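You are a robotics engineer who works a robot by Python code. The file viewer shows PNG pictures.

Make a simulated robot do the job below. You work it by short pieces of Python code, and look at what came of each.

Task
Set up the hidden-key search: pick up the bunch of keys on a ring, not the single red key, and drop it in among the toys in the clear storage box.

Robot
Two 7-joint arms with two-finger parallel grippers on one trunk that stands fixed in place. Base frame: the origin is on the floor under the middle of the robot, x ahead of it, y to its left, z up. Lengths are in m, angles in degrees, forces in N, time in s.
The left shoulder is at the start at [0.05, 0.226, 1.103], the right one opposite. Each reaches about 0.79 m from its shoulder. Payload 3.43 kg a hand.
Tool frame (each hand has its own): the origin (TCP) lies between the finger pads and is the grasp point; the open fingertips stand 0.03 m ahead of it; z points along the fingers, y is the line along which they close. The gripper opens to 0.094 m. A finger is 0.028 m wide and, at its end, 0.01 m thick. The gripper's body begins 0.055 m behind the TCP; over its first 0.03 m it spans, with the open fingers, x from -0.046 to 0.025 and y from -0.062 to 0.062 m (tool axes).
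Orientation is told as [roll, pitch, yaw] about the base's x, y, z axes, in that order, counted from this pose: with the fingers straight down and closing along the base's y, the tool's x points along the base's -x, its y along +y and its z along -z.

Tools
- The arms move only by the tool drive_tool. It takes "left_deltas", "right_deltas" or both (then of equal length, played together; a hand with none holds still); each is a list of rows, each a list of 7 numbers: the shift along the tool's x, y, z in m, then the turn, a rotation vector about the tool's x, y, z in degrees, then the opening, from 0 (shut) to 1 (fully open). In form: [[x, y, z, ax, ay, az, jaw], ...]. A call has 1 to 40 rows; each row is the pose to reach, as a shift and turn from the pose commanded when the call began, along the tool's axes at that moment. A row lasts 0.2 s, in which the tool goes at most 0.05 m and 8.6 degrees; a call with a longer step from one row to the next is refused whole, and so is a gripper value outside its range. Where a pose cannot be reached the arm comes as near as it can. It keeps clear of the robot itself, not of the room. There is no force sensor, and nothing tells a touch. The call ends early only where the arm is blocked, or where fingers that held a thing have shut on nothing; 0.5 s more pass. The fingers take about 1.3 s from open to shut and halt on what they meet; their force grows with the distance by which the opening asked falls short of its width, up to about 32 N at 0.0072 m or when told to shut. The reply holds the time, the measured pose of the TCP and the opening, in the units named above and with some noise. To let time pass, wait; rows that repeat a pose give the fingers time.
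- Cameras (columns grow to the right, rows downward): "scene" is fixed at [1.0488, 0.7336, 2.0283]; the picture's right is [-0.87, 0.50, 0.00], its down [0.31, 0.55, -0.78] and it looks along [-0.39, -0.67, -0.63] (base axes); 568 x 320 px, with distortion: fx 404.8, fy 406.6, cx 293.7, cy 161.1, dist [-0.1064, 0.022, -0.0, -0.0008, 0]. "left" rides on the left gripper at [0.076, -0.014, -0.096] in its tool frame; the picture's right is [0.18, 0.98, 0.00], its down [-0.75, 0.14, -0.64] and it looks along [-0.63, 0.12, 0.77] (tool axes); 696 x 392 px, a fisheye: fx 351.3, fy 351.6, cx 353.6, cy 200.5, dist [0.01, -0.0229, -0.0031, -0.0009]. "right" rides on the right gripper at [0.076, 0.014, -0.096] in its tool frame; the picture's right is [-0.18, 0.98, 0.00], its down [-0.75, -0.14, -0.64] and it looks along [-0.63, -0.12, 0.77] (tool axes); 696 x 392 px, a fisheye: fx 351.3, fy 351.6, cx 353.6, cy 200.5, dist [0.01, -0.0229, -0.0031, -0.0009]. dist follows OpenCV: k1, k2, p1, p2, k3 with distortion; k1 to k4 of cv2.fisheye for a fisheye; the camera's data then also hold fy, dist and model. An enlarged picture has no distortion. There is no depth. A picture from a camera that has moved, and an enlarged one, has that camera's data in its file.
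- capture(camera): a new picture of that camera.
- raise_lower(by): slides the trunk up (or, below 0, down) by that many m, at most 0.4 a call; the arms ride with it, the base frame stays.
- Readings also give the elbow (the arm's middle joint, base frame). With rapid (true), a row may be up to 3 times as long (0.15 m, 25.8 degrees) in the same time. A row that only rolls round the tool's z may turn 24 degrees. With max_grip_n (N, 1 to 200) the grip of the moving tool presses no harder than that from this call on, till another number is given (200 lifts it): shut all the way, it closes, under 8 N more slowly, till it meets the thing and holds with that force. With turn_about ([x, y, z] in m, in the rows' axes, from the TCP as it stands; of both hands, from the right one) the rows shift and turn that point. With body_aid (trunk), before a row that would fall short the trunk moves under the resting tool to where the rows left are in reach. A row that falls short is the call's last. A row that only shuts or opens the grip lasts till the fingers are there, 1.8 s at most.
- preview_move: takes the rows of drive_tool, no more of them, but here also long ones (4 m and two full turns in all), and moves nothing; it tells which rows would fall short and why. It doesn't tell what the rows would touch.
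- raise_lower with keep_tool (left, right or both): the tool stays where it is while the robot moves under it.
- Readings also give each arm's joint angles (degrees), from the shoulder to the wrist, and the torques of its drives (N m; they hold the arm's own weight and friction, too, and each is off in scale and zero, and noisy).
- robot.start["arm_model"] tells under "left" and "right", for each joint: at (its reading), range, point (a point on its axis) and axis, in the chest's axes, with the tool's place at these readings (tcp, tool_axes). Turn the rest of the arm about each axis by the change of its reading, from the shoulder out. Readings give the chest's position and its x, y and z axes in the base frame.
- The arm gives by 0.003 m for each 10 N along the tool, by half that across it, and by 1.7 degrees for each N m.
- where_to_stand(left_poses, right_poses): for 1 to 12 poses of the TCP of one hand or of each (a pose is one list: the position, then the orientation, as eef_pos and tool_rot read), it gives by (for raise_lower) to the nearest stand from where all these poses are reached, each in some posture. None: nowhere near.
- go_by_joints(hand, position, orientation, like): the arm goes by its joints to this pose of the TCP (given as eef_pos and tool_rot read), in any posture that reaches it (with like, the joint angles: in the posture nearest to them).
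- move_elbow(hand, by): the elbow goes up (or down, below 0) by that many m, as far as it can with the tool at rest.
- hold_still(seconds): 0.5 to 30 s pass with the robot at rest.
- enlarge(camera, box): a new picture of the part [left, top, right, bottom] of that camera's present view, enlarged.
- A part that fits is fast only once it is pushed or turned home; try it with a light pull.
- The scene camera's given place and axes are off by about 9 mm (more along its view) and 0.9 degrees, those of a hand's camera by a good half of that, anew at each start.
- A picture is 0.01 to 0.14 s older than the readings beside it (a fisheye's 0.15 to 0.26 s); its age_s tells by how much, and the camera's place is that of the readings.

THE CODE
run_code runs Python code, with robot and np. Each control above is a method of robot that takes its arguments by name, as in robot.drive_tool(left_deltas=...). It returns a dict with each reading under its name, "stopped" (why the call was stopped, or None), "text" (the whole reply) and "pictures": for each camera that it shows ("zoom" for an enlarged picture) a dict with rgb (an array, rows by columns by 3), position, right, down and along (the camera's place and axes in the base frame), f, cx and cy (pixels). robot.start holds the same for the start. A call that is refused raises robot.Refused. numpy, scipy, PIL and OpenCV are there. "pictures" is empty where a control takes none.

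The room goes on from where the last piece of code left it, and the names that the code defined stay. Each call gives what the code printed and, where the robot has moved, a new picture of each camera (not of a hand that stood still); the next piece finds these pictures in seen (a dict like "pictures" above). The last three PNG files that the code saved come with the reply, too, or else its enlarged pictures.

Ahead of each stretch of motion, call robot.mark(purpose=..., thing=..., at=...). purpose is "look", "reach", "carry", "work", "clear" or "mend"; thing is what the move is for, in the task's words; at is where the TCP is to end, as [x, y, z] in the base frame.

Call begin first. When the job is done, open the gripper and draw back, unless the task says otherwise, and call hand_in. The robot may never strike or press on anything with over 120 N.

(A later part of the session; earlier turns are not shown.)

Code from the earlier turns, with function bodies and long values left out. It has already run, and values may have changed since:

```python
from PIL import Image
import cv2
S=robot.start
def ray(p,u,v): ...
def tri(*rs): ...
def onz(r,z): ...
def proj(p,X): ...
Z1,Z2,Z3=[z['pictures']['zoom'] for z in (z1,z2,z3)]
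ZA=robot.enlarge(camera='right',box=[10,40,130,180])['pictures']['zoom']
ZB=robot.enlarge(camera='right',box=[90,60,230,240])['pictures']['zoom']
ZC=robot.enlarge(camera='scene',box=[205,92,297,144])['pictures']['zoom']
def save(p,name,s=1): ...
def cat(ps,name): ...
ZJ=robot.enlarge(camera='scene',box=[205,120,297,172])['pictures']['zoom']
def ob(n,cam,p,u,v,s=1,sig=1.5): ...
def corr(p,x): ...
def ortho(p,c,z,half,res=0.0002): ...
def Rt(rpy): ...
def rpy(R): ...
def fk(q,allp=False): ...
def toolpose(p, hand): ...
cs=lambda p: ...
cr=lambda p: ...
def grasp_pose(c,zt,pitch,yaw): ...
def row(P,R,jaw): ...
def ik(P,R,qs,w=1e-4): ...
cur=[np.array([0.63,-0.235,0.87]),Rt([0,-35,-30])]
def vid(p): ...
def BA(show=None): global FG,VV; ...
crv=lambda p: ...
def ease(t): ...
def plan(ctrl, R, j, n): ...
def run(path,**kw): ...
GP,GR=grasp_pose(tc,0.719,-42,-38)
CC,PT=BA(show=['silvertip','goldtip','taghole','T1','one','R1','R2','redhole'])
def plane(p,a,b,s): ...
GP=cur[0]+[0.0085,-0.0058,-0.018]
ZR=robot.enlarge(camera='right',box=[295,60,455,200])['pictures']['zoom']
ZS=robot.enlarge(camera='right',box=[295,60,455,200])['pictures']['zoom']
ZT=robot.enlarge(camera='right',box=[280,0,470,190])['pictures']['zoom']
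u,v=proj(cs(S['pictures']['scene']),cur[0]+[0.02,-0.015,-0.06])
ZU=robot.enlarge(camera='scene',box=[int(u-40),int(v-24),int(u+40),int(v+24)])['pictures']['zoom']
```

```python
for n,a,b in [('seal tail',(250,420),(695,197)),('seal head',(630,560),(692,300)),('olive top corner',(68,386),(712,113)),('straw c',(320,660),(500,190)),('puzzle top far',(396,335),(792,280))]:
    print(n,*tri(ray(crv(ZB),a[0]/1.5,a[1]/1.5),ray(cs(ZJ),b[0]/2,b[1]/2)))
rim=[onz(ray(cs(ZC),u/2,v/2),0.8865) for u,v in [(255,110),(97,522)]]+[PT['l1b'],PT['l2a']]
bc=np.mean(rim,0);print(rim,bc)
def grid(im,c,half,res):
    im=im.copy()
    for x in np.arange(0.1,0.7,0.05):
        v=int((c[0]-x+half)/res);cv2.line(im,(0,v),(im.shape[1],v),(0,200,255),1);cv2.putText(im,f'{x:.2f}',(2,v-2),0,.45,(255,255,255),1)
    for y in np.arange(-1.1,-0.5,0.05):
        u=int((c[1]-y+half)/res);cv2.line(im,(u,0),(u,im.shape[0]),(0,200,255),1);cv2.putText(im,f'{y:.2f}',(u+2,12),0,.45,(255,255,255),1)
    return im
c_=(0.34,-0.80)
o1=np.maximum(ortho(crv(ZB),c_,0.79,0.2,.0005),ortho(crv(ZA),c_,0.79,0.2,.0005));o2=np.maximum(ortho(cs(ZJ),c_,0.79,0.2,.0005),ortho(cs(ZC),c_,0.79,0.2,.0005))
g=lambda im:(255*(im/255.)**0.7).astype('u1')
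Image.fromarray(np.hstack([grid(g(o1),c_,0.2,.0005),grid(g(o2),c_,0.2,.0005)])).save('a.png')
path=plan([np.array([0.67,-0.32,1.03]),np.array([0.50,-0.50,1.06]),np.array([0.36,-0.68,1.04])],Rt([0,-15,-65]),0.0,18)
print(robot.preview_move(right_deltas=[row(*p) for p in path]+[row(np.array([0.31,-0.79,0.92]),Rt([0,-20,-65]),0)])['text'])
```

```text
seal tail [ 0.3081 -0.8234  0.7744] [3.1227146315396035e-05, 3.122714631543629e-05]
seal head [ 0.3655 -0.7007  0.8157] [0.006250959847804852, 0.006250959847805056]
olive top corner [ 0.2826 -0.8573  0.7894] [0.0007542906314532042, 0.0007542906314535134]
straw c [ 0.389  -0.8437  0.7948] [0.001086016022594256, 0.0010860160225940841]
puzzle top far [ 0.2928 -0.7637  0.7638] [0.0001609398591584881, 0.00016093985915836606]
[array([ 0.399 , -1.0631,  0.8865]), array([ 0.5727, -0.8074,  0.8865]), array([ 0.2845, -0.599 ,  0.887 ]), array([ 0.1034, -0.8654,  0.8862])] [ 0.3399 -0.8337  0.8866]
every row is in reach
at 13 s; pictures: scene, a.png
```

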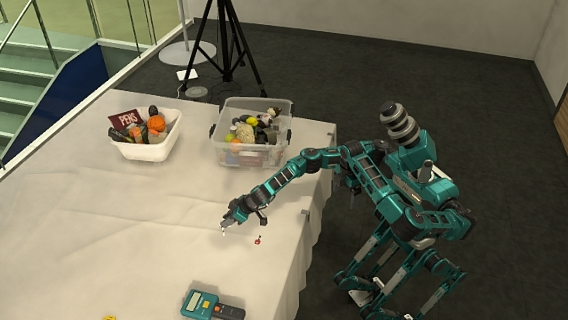

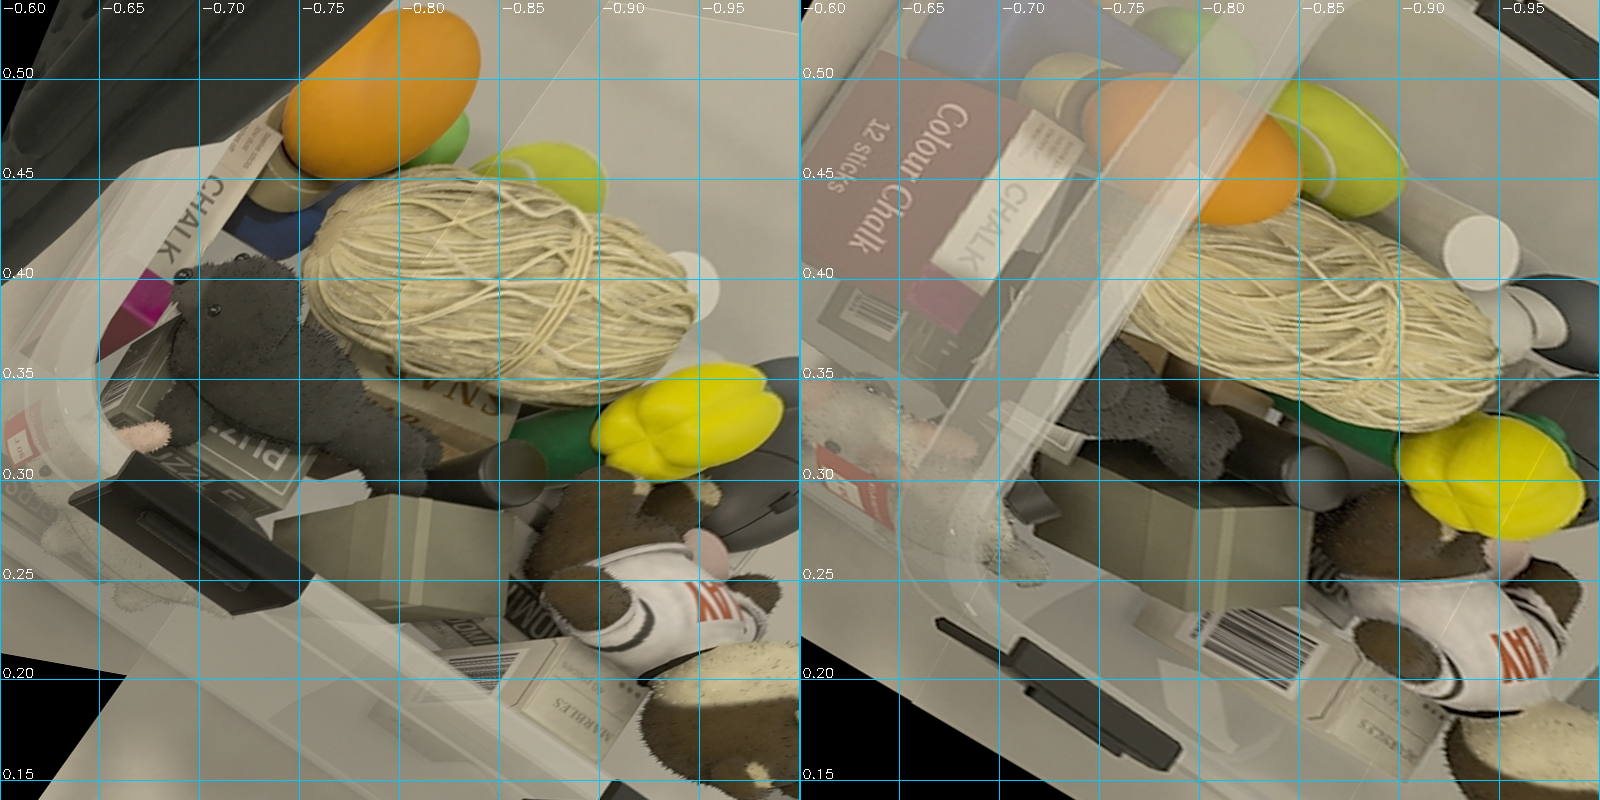

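```python
path=plan([np.array([0.67,-0.32,1.03]),np.array([0.47,-0.50,1.06]),np.array([0.35,-0.70,1.03])],Rt([0,-15,-65]),0.0,20)
nrm=np.array([-0.563,-0.826,0])
cl=[(round((p[0]-[0.45,-0.655,0])@nrm+0.03,3),round(p[0][2]-0.115-0.887,3)) for p in path];print(cl)
assert all(z>0.02 for d,z in cl if d>-0.1)
r=run(path)
ZV=robot.enlarge(camera='right',box=[230,0,520,200])['pictures']['zoom']
ZW=robot.enlarge(camera='scene',box=[195,85,315,180])['pictures']['zoom']
save(ZV,'a.png',1.5);save(ZW,'b.png',2)
```

```text
[(np.float64(-0.432), np.float64(-0.114)), (np.float64(-0.427), np.float64(-0.105)), (np.float64(-0.42), np.float64(-0.092)), (np.float64(-0.407), np.float64(-0.075)), (np.float64(-0.39), np.float64(-0.057)), (np.float64(-0.367), np.float64(-0.039)), (np.float64(-0.338), np.float64(-0.021)), (np.float64(-0.303), np.float64(-0.004)), (np.float64(-0.263), np.float64(0.01)), (np.float64(-0.219), np.float64(0.021)), (np.float64(-0.171), np.float64(0.029)), (np.float64(-0.123), np.float64(0.035)), (np.float64(-0.075), np.float64(0.038)), (np.float64(-0.029), np.float64(0.038)), (np.float64(0.013), np.float64(0.037)), (np.float64(0.05), np.float64(0.035)), (np.float64(0.081), np.float64(0.033)), (np.float64(0.104), np.float64(0.03)), (np.float64(0.118), np.float64(0.029)), (np.float64(0.123), np.float64(0.028))]
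stopped None cmd [ 0.35 -0.7   1.03] [  0. -15. -65.]
time: 17.5
right_eef_pos: [0.3522, -0.6992, 1.0301]
right_tool_rot: [0.0, -15.1, -64.9]
right_width: 0.0249
right_joint angles: [125.7, 72.8, -82.9, 47.5, -121.9, 113.7, -152.0]
right_joint torques: [6.66, -8.42, 2.99, 2.61, -0.18, -0.3, 0.01]
right_elbow: [0.1361, -0.5116, 1.0444]
right joints allow a turn about the tool's z of: [320.0, -20.0]
trunk travel left (down, up): [-0.006, 0.261]
chest position: [-0.0006, -0.0002, 0.9793]
chest axes: [[1.0, 0.0, -0.0001], [0.0, 1.0, 0.0], [0.0001, 0.0, 1.0]]
at 18 s; pictures: scene, right, a.png, b.png
```

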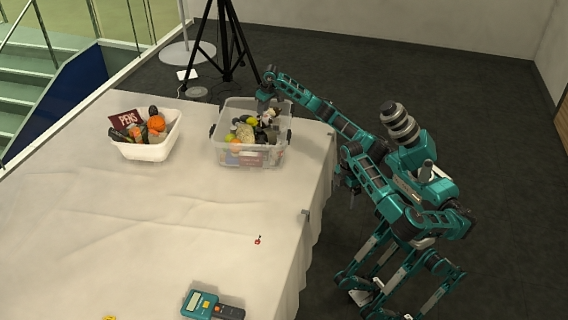

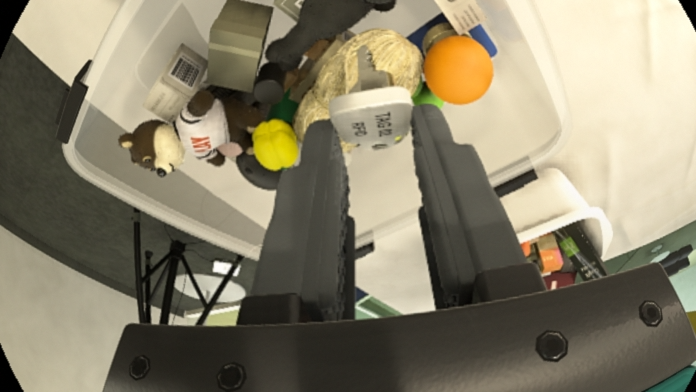

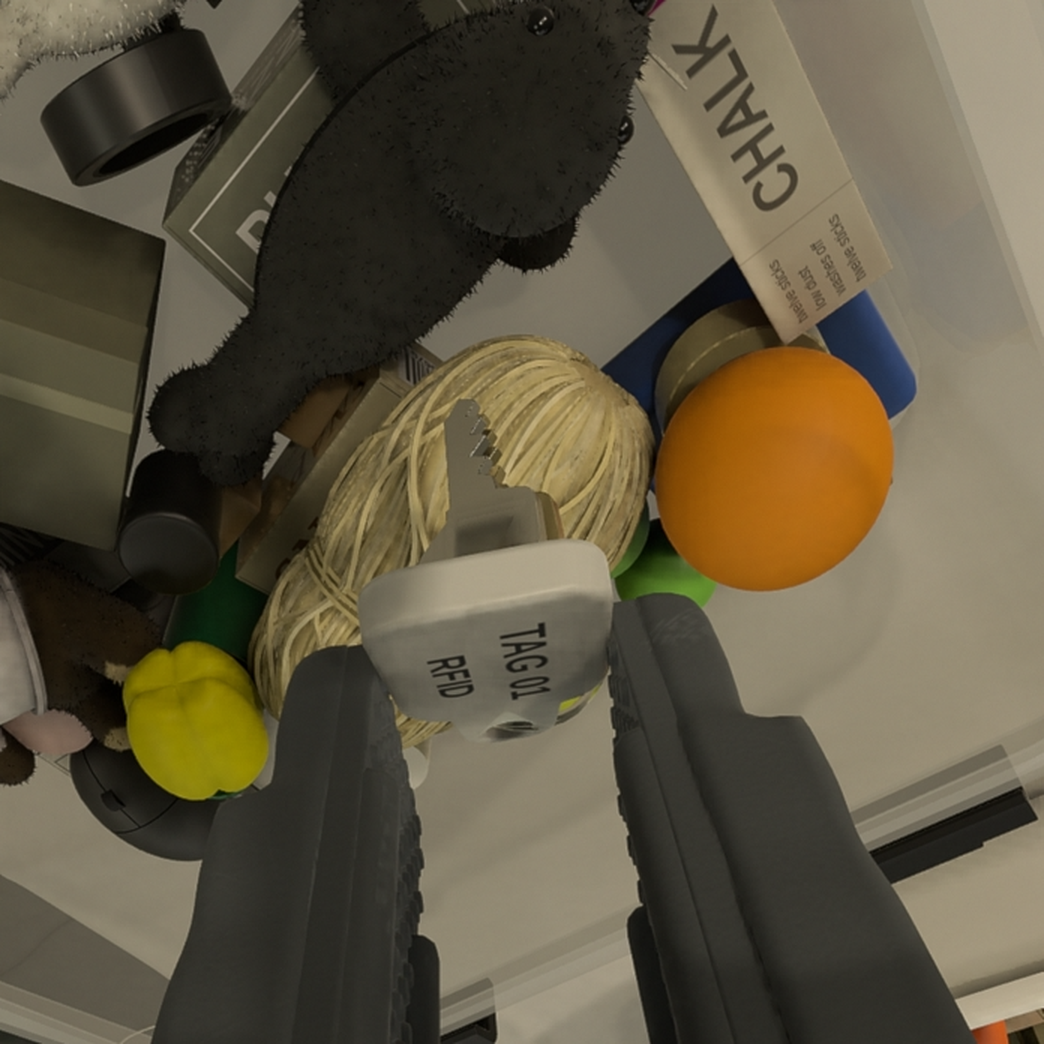

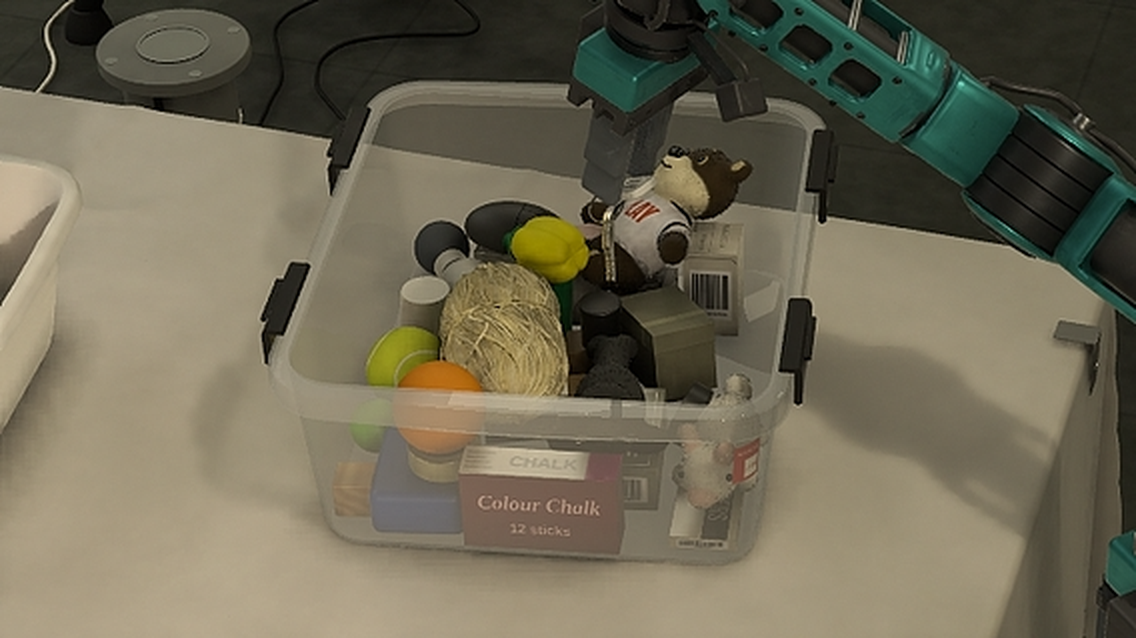

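```python
kt=tri(ray(cr(ZV),468/1.5,400/1.5),ray(cs(ZW),612/2,285/2));print('key tip',kt,kt[0]-cur[0])
for n,a,b in [('snap far top',(237,578),(172,489)),('cyl',(168,550),(120,443)),('seal eye',(541,20),(667,586)),('tail',(190,420),(250,410))]:
    print(n,*tri(ray(cr(ZV),a[0]/1.5,a[1]/1.5),ray(crv(ZB),b[0]/1.5,b[1]/1.5)))
print('cyl',*tri(ray(cr(ZV),168/1.5,550/1.5),ray(cs(ZJ),674/2,122/2)))
print('pepper',*tri(ray(cr(ZV),197/1.5,720/1.5),ray(cs(ZC),582/2,365/2)))
print('twine end',*tri(ray(cr(ZV),585/1.5,370/1.5),ray(cs(ZJ),550/2,320/2)))
c_=(0.34,-0.80)
Image.fromarray(np.hstack([grid(g(ortho(cr(ZV),c_,z,0.15,.0004)),c_,0.15,.0004) for z in (0.76,0.795)])).save('a.png')
```

```text
key tip (array([ 0.3571, -0.7138,  0.913 ]), [0.00036168666192272513, 0.0003616866619229307]) [ 0.0071 -0.0138 -0.117 ]
snap far top [ 0.325  -0.8684  0.7765] [0.001279916033446721, 0.0012799160334466659]
cyl [ 0.3005 -0.8456  0.7996] [0.00021986133969912925, 0.00021986133969906932]
seal eye [ 0.3678 -0.6783  0.8262] [0.0005686973515381755, 0.0005686973515380723]
tail [ 0.3024 -0.8079  0.7859] [0.0014249269822927393, 0.0014249269822925964]
cyl [ 0.301  -0.8531  0.7917] [0.0015472438944111571, 0.0015472438944112669]
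pepper [ 0.317  -0.909   0.8148] [0.001983984257568551, 0.0019839842575685323]
twine end [ 0.4106 -0.7553  0.7948] [0.0036208500511197192, 0.003620850051119673]
at 18 s; pictures: a.png
```

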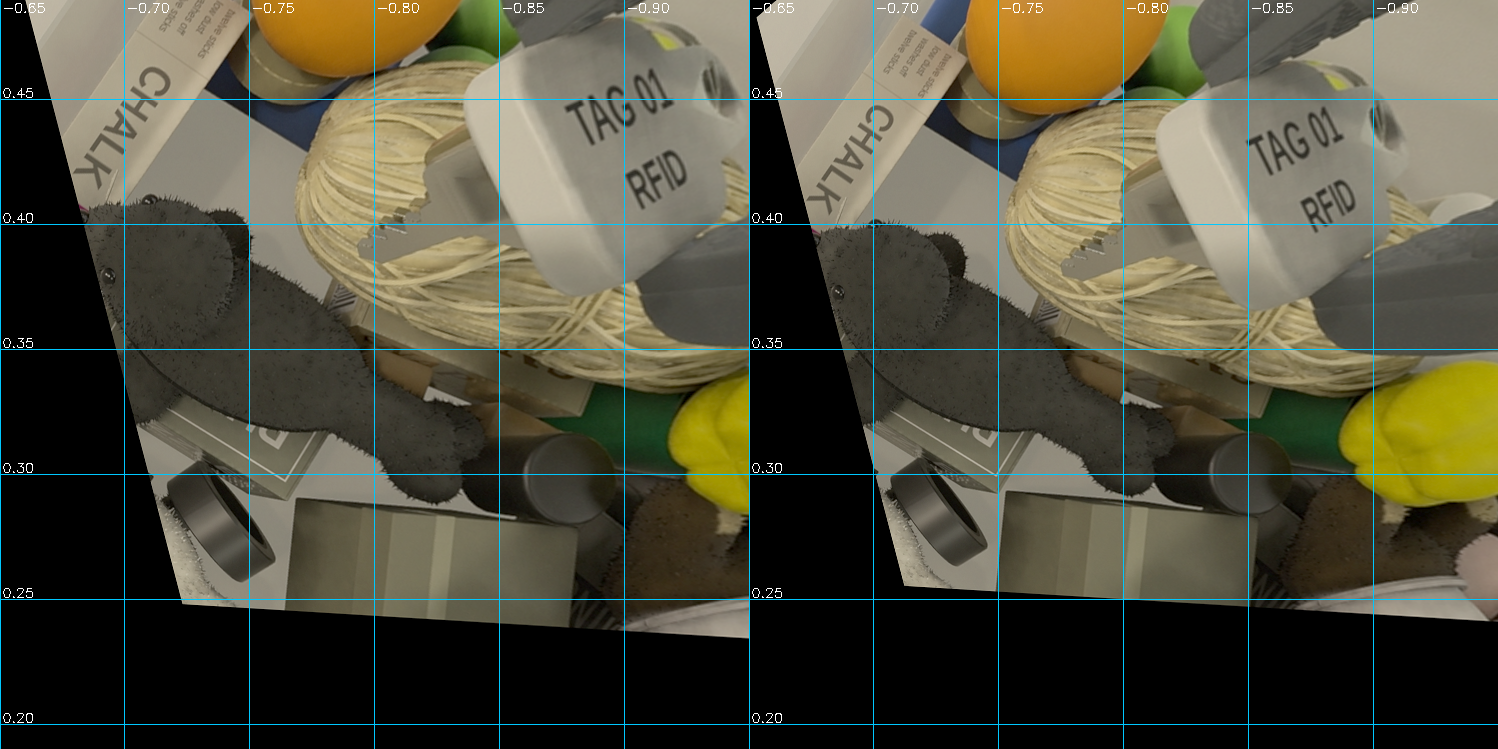

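```python
DP=np.array([0.328,-0.779,0.902])
robot.mark(purpose='carry',thing='bunch of keys on a ring',at=DP.tolist())
path=plan([np.array([0.329,-0.775,1.0]),DP],Rt([0,-25,-65]),0.0,11)
pv=robot.preview_move(right_deltas=[row(*p) for p in path])['text'];print(pv)
assert 'every row' in pv
r=run(path)
ZX=robot.enlarge(camera='scene',box=[215,95,295,160])['pictures']['zoom']
save(ZX,'b.png',2)
```

```text
every row is in reach
stopped None cmd [ 0.328 -0.779  0.902] [  0. -25. -65.]
time: 20.1
right_eef_pos: [0.3279, -0.7796, 0.9021]
right_tool_rot: [0.0, -24.9, -65.0]
right_width: 0.0249
right_joint angles: [109.1, 88.6, -87.7, 55.5, -114.4, 86.0, -151.5]
right_joint torques: [4.67, -4.77, 4.72, 1.36, -0.16, -0.43, -0.07]
right_elbow: [0.0746, -0.5289, 0.9907]
right joints allow a turn about the tool's z of: [320.0, -20.0]
trunk travel left (down, up): [-0.006, 0.261]
chest position: [-0.0006, -0.0002, 0.9793]
chest axes: [[1.0, 0.0, 0.0], [0.0, 1.0, 0.0], [0.0, 0.0, 1.0]]
at 20 s; pictures: scene, right, b.png
```

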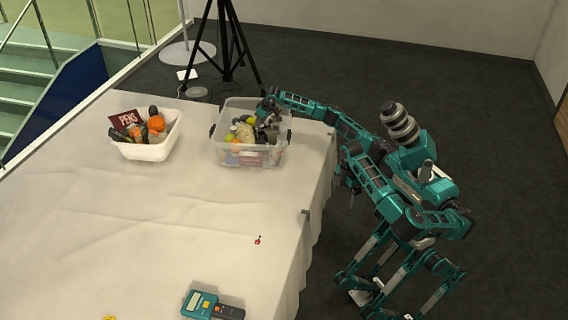

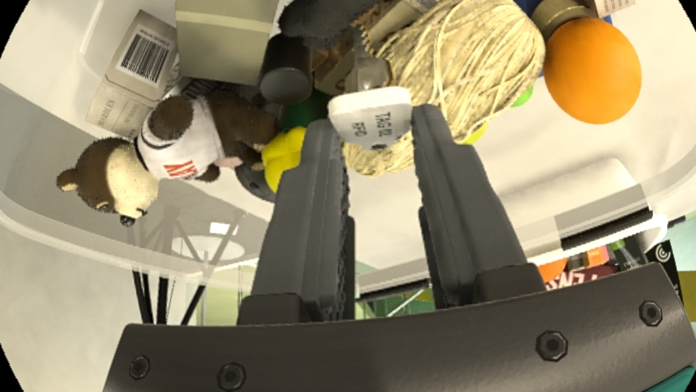

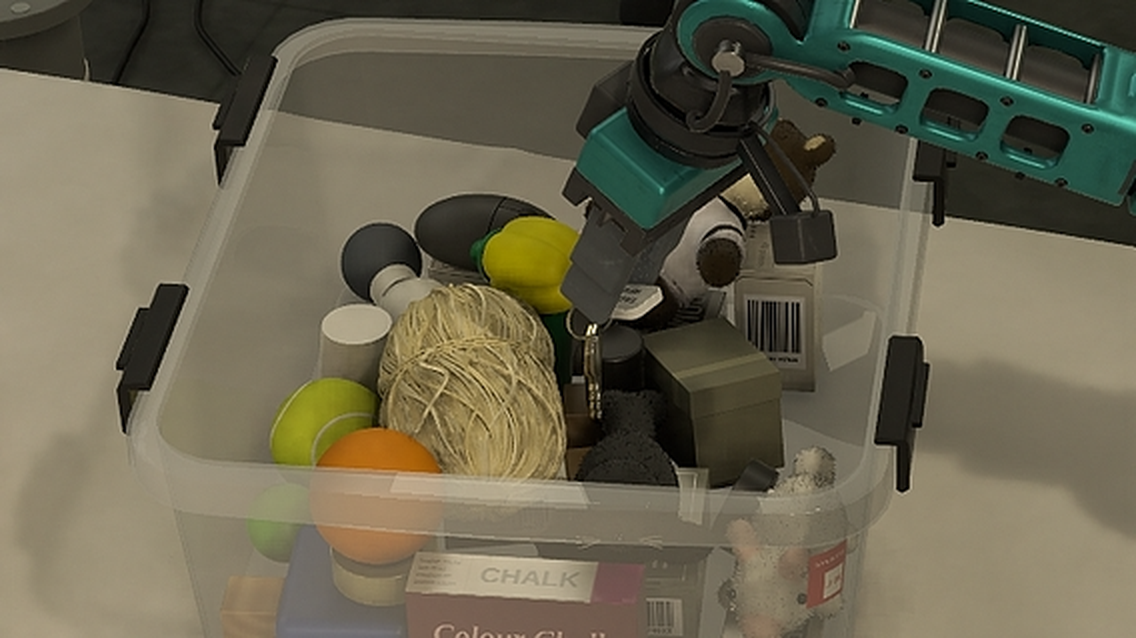

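```python
robot.mark(purpose='clear',thing='bunch of keys on a ring',at=[0.33,-0.66,1.04])
r=run([(cur[0],cur[1],0.7)])
ZY=robot.enlarge(camera='right',box=[270,0,470,140])['pictures']['zoom']
ZX2=robot.enlarge(camera='scene',box=[215,95,295,160])['pictures']['zoom']
save(ZY,'a.png',1.5);save(ZX2,'b.png',2)
```

```text
stopped None cmd [ 0.328 -0.779  0.902] [  0. -25. -65.]
time: 21.0
right_eef_pos: [0.3278, -0.7796, 0.902]
right_tool_rot: [0.0, -24.9, -65.0]
right_width: 0.0665
right_joint angles: [109.1, 88.6, -87.7, 55.4, -114.3, 85.9, -151.5]
right_joint torques: [4.75, -5.15, 4.61, 1.56, -0.2, -0.39, -0.02]
right_elbow: [0.0746, -0.5289, 0.9907]
right joints allow a turn about the tool's z of: [320.0, -20.0]
trunk travel left (down, up): [-0.006, 0.261]
chest position: [-0.0006, -0.0002, 0.9793]
chest axes: [[1.0, 0.0, 0.0], [0.0, 1.0, 0.0], [0.0, 0.0, 1.0]]
at 21 s; pictures: scene, right, a.png, b.png
```

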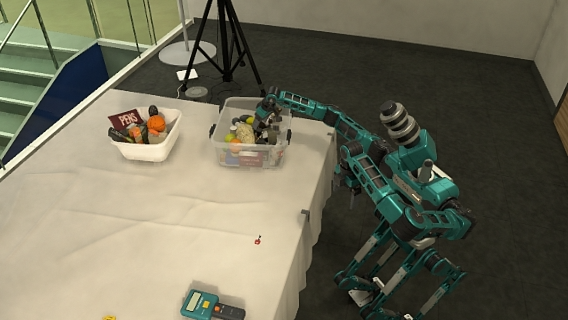

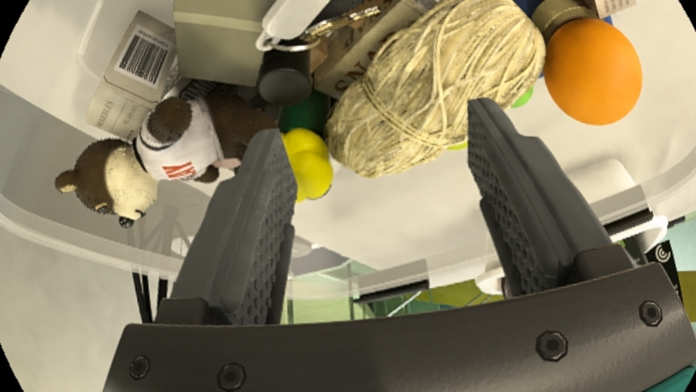

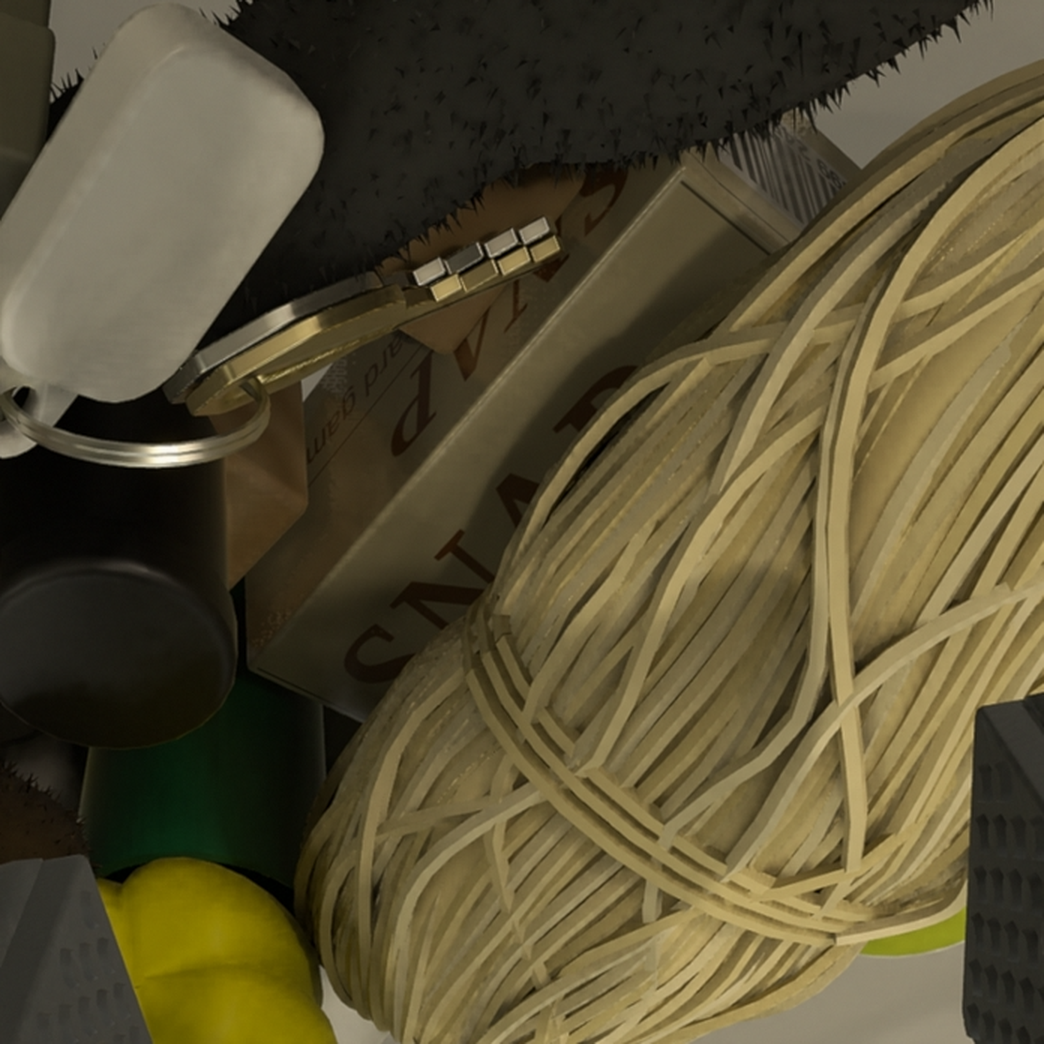

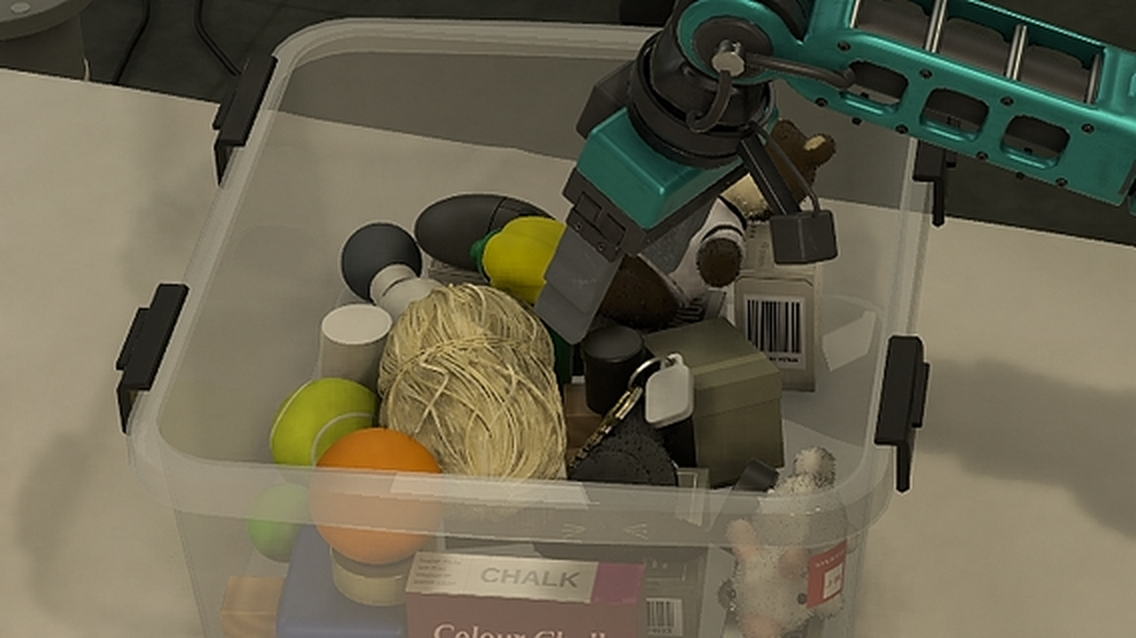

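```python
END=np.array([0.36,-0.64,1.03])
robot.mark(purpose='clear',thing='clear storage box',at=END.tolist())
path=plan([np.array([0.325,-0.755,1.0]),END],Rt([0,-25,-58]),1.0,9)
pv=robot.preview_move(right_deltas=[row(*p) for p in path])['text'];print(pv)
assert 'every row' in pv
r=run(path)
E1=robot.enlarge(camera='right',box=[190,0,380,130])['pictures']['zoom']
E2=robot.enlarge(camera='scene',box=[195,85,315,180])['pictures']['zoom']
E3=robot.enlarge(camera='scene',box=[190,222,280,272])['pictures']['zoom']
save(E1,'a.png',1.5)
Image.fromarray(np.vstack([np.hstack([Z2['rgb'],E2['rgb']]),np.hstack([Z1['rgb'],E3['rgb']])])).resize((1704,957),Image.LANCZOS).save('b.png')
```

```text
every row is in reach
stopped None cmd [ 0.36 -0.64  1.03] [  0. -25. -58.]
time: 23.2
right_eef_pos: [0.3588, -0.6393, 1.0304]
right_tool_rot: [-0.2, -25.2, -58.2]
right_width: 0.0932
right_joint angles: [116.8, 82.7, -74.9, 78.0, -117.8, 113.7, -140.2]
right_joint torques: [6.09, -6.3, 4.76, 0.98, -0.19, -0.29, -0.04]
right_elbow: [0.1005, -0.519, 1.0092]
right joints allow a turn about the tool's z of: [310.0, -30.0]
trunk travel left (down, up): [-0.006, 0.261]
chest position: [-0.0006, -0.0002, 0.9793]
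chest axes: [[1.0, 0.0, 0.0], [0.0, 1.0, 0.0], [0.0, 0.0, 1.0]]
at 23 s; pictures: scene, right, a.png, b.png
```

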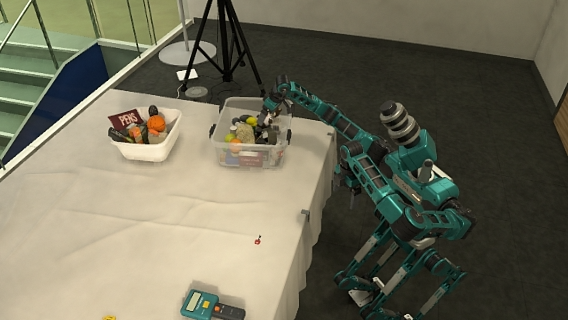

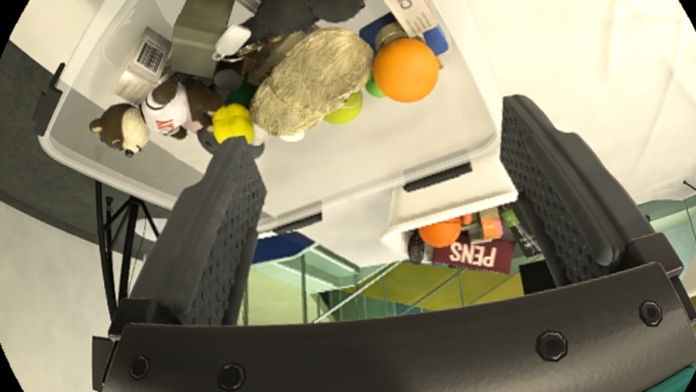

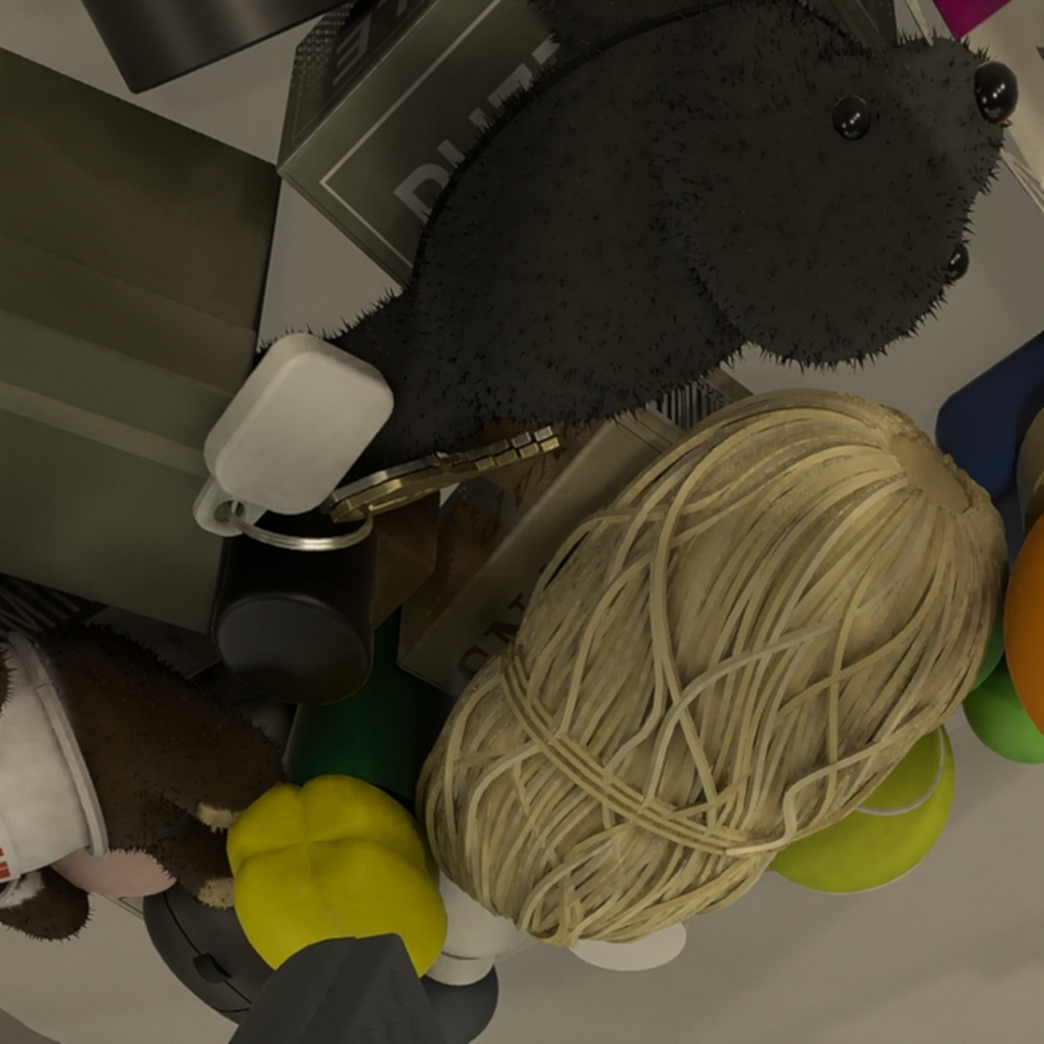

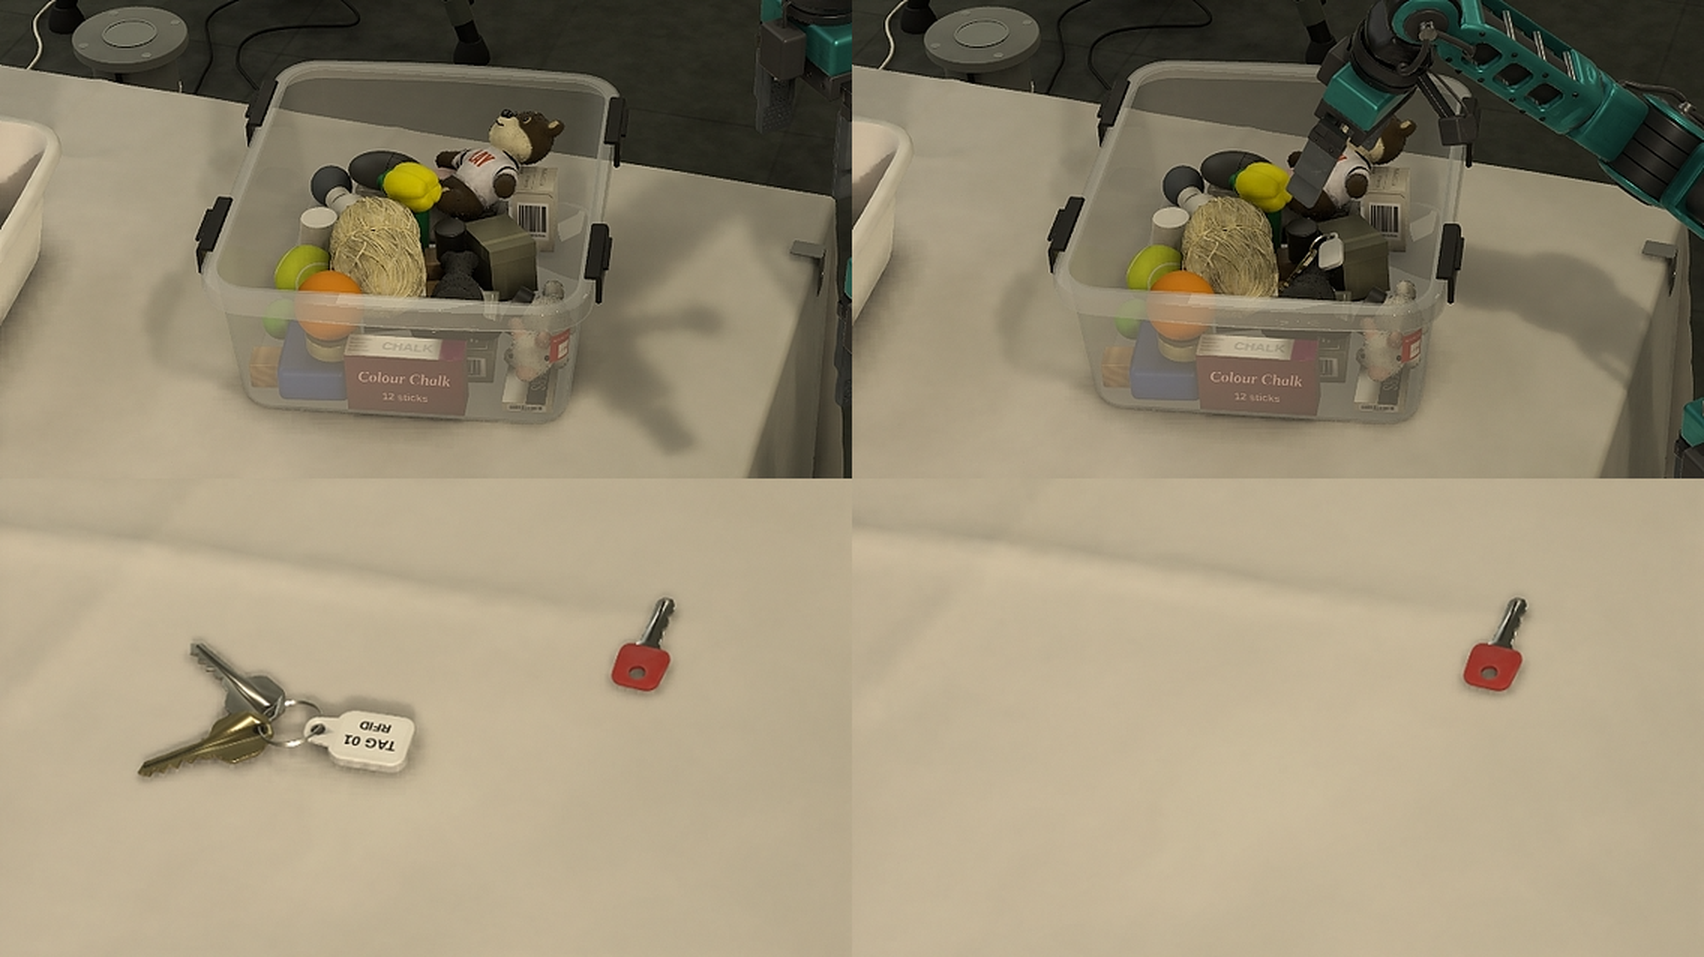

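```python
print('tag eye',*tri(ray(cr(E1),218/1.5,518/1.5),ray(cs(ZX2),674/2,360/2)))
print('key tip',*tri(ray(cr(E1),558/1.5,447/1.5),ray(cs(ZX2),572/2,466/2)))
print('seal eye now',onz(ray(cr(E1),851/1.5,117/1.5),0.8262),'before [0.3678 -0.6783]')
```

```text
tag eye [ 0.287  -0.8097  0.8029] [0.0009623969970489584, 0.0009623969970490376]
key tip [ 0.3521 -0.804   0.7607] [0.0005175945545487217, 0.0005175945545486688]
seal eye now [ 0.3732 -0.6831  0.8262] before [0.3678 -0.6783]
at 23 s; pictures: none, as the robot has not moved
```

Request:
hand_in()

```text
Handed in.
```

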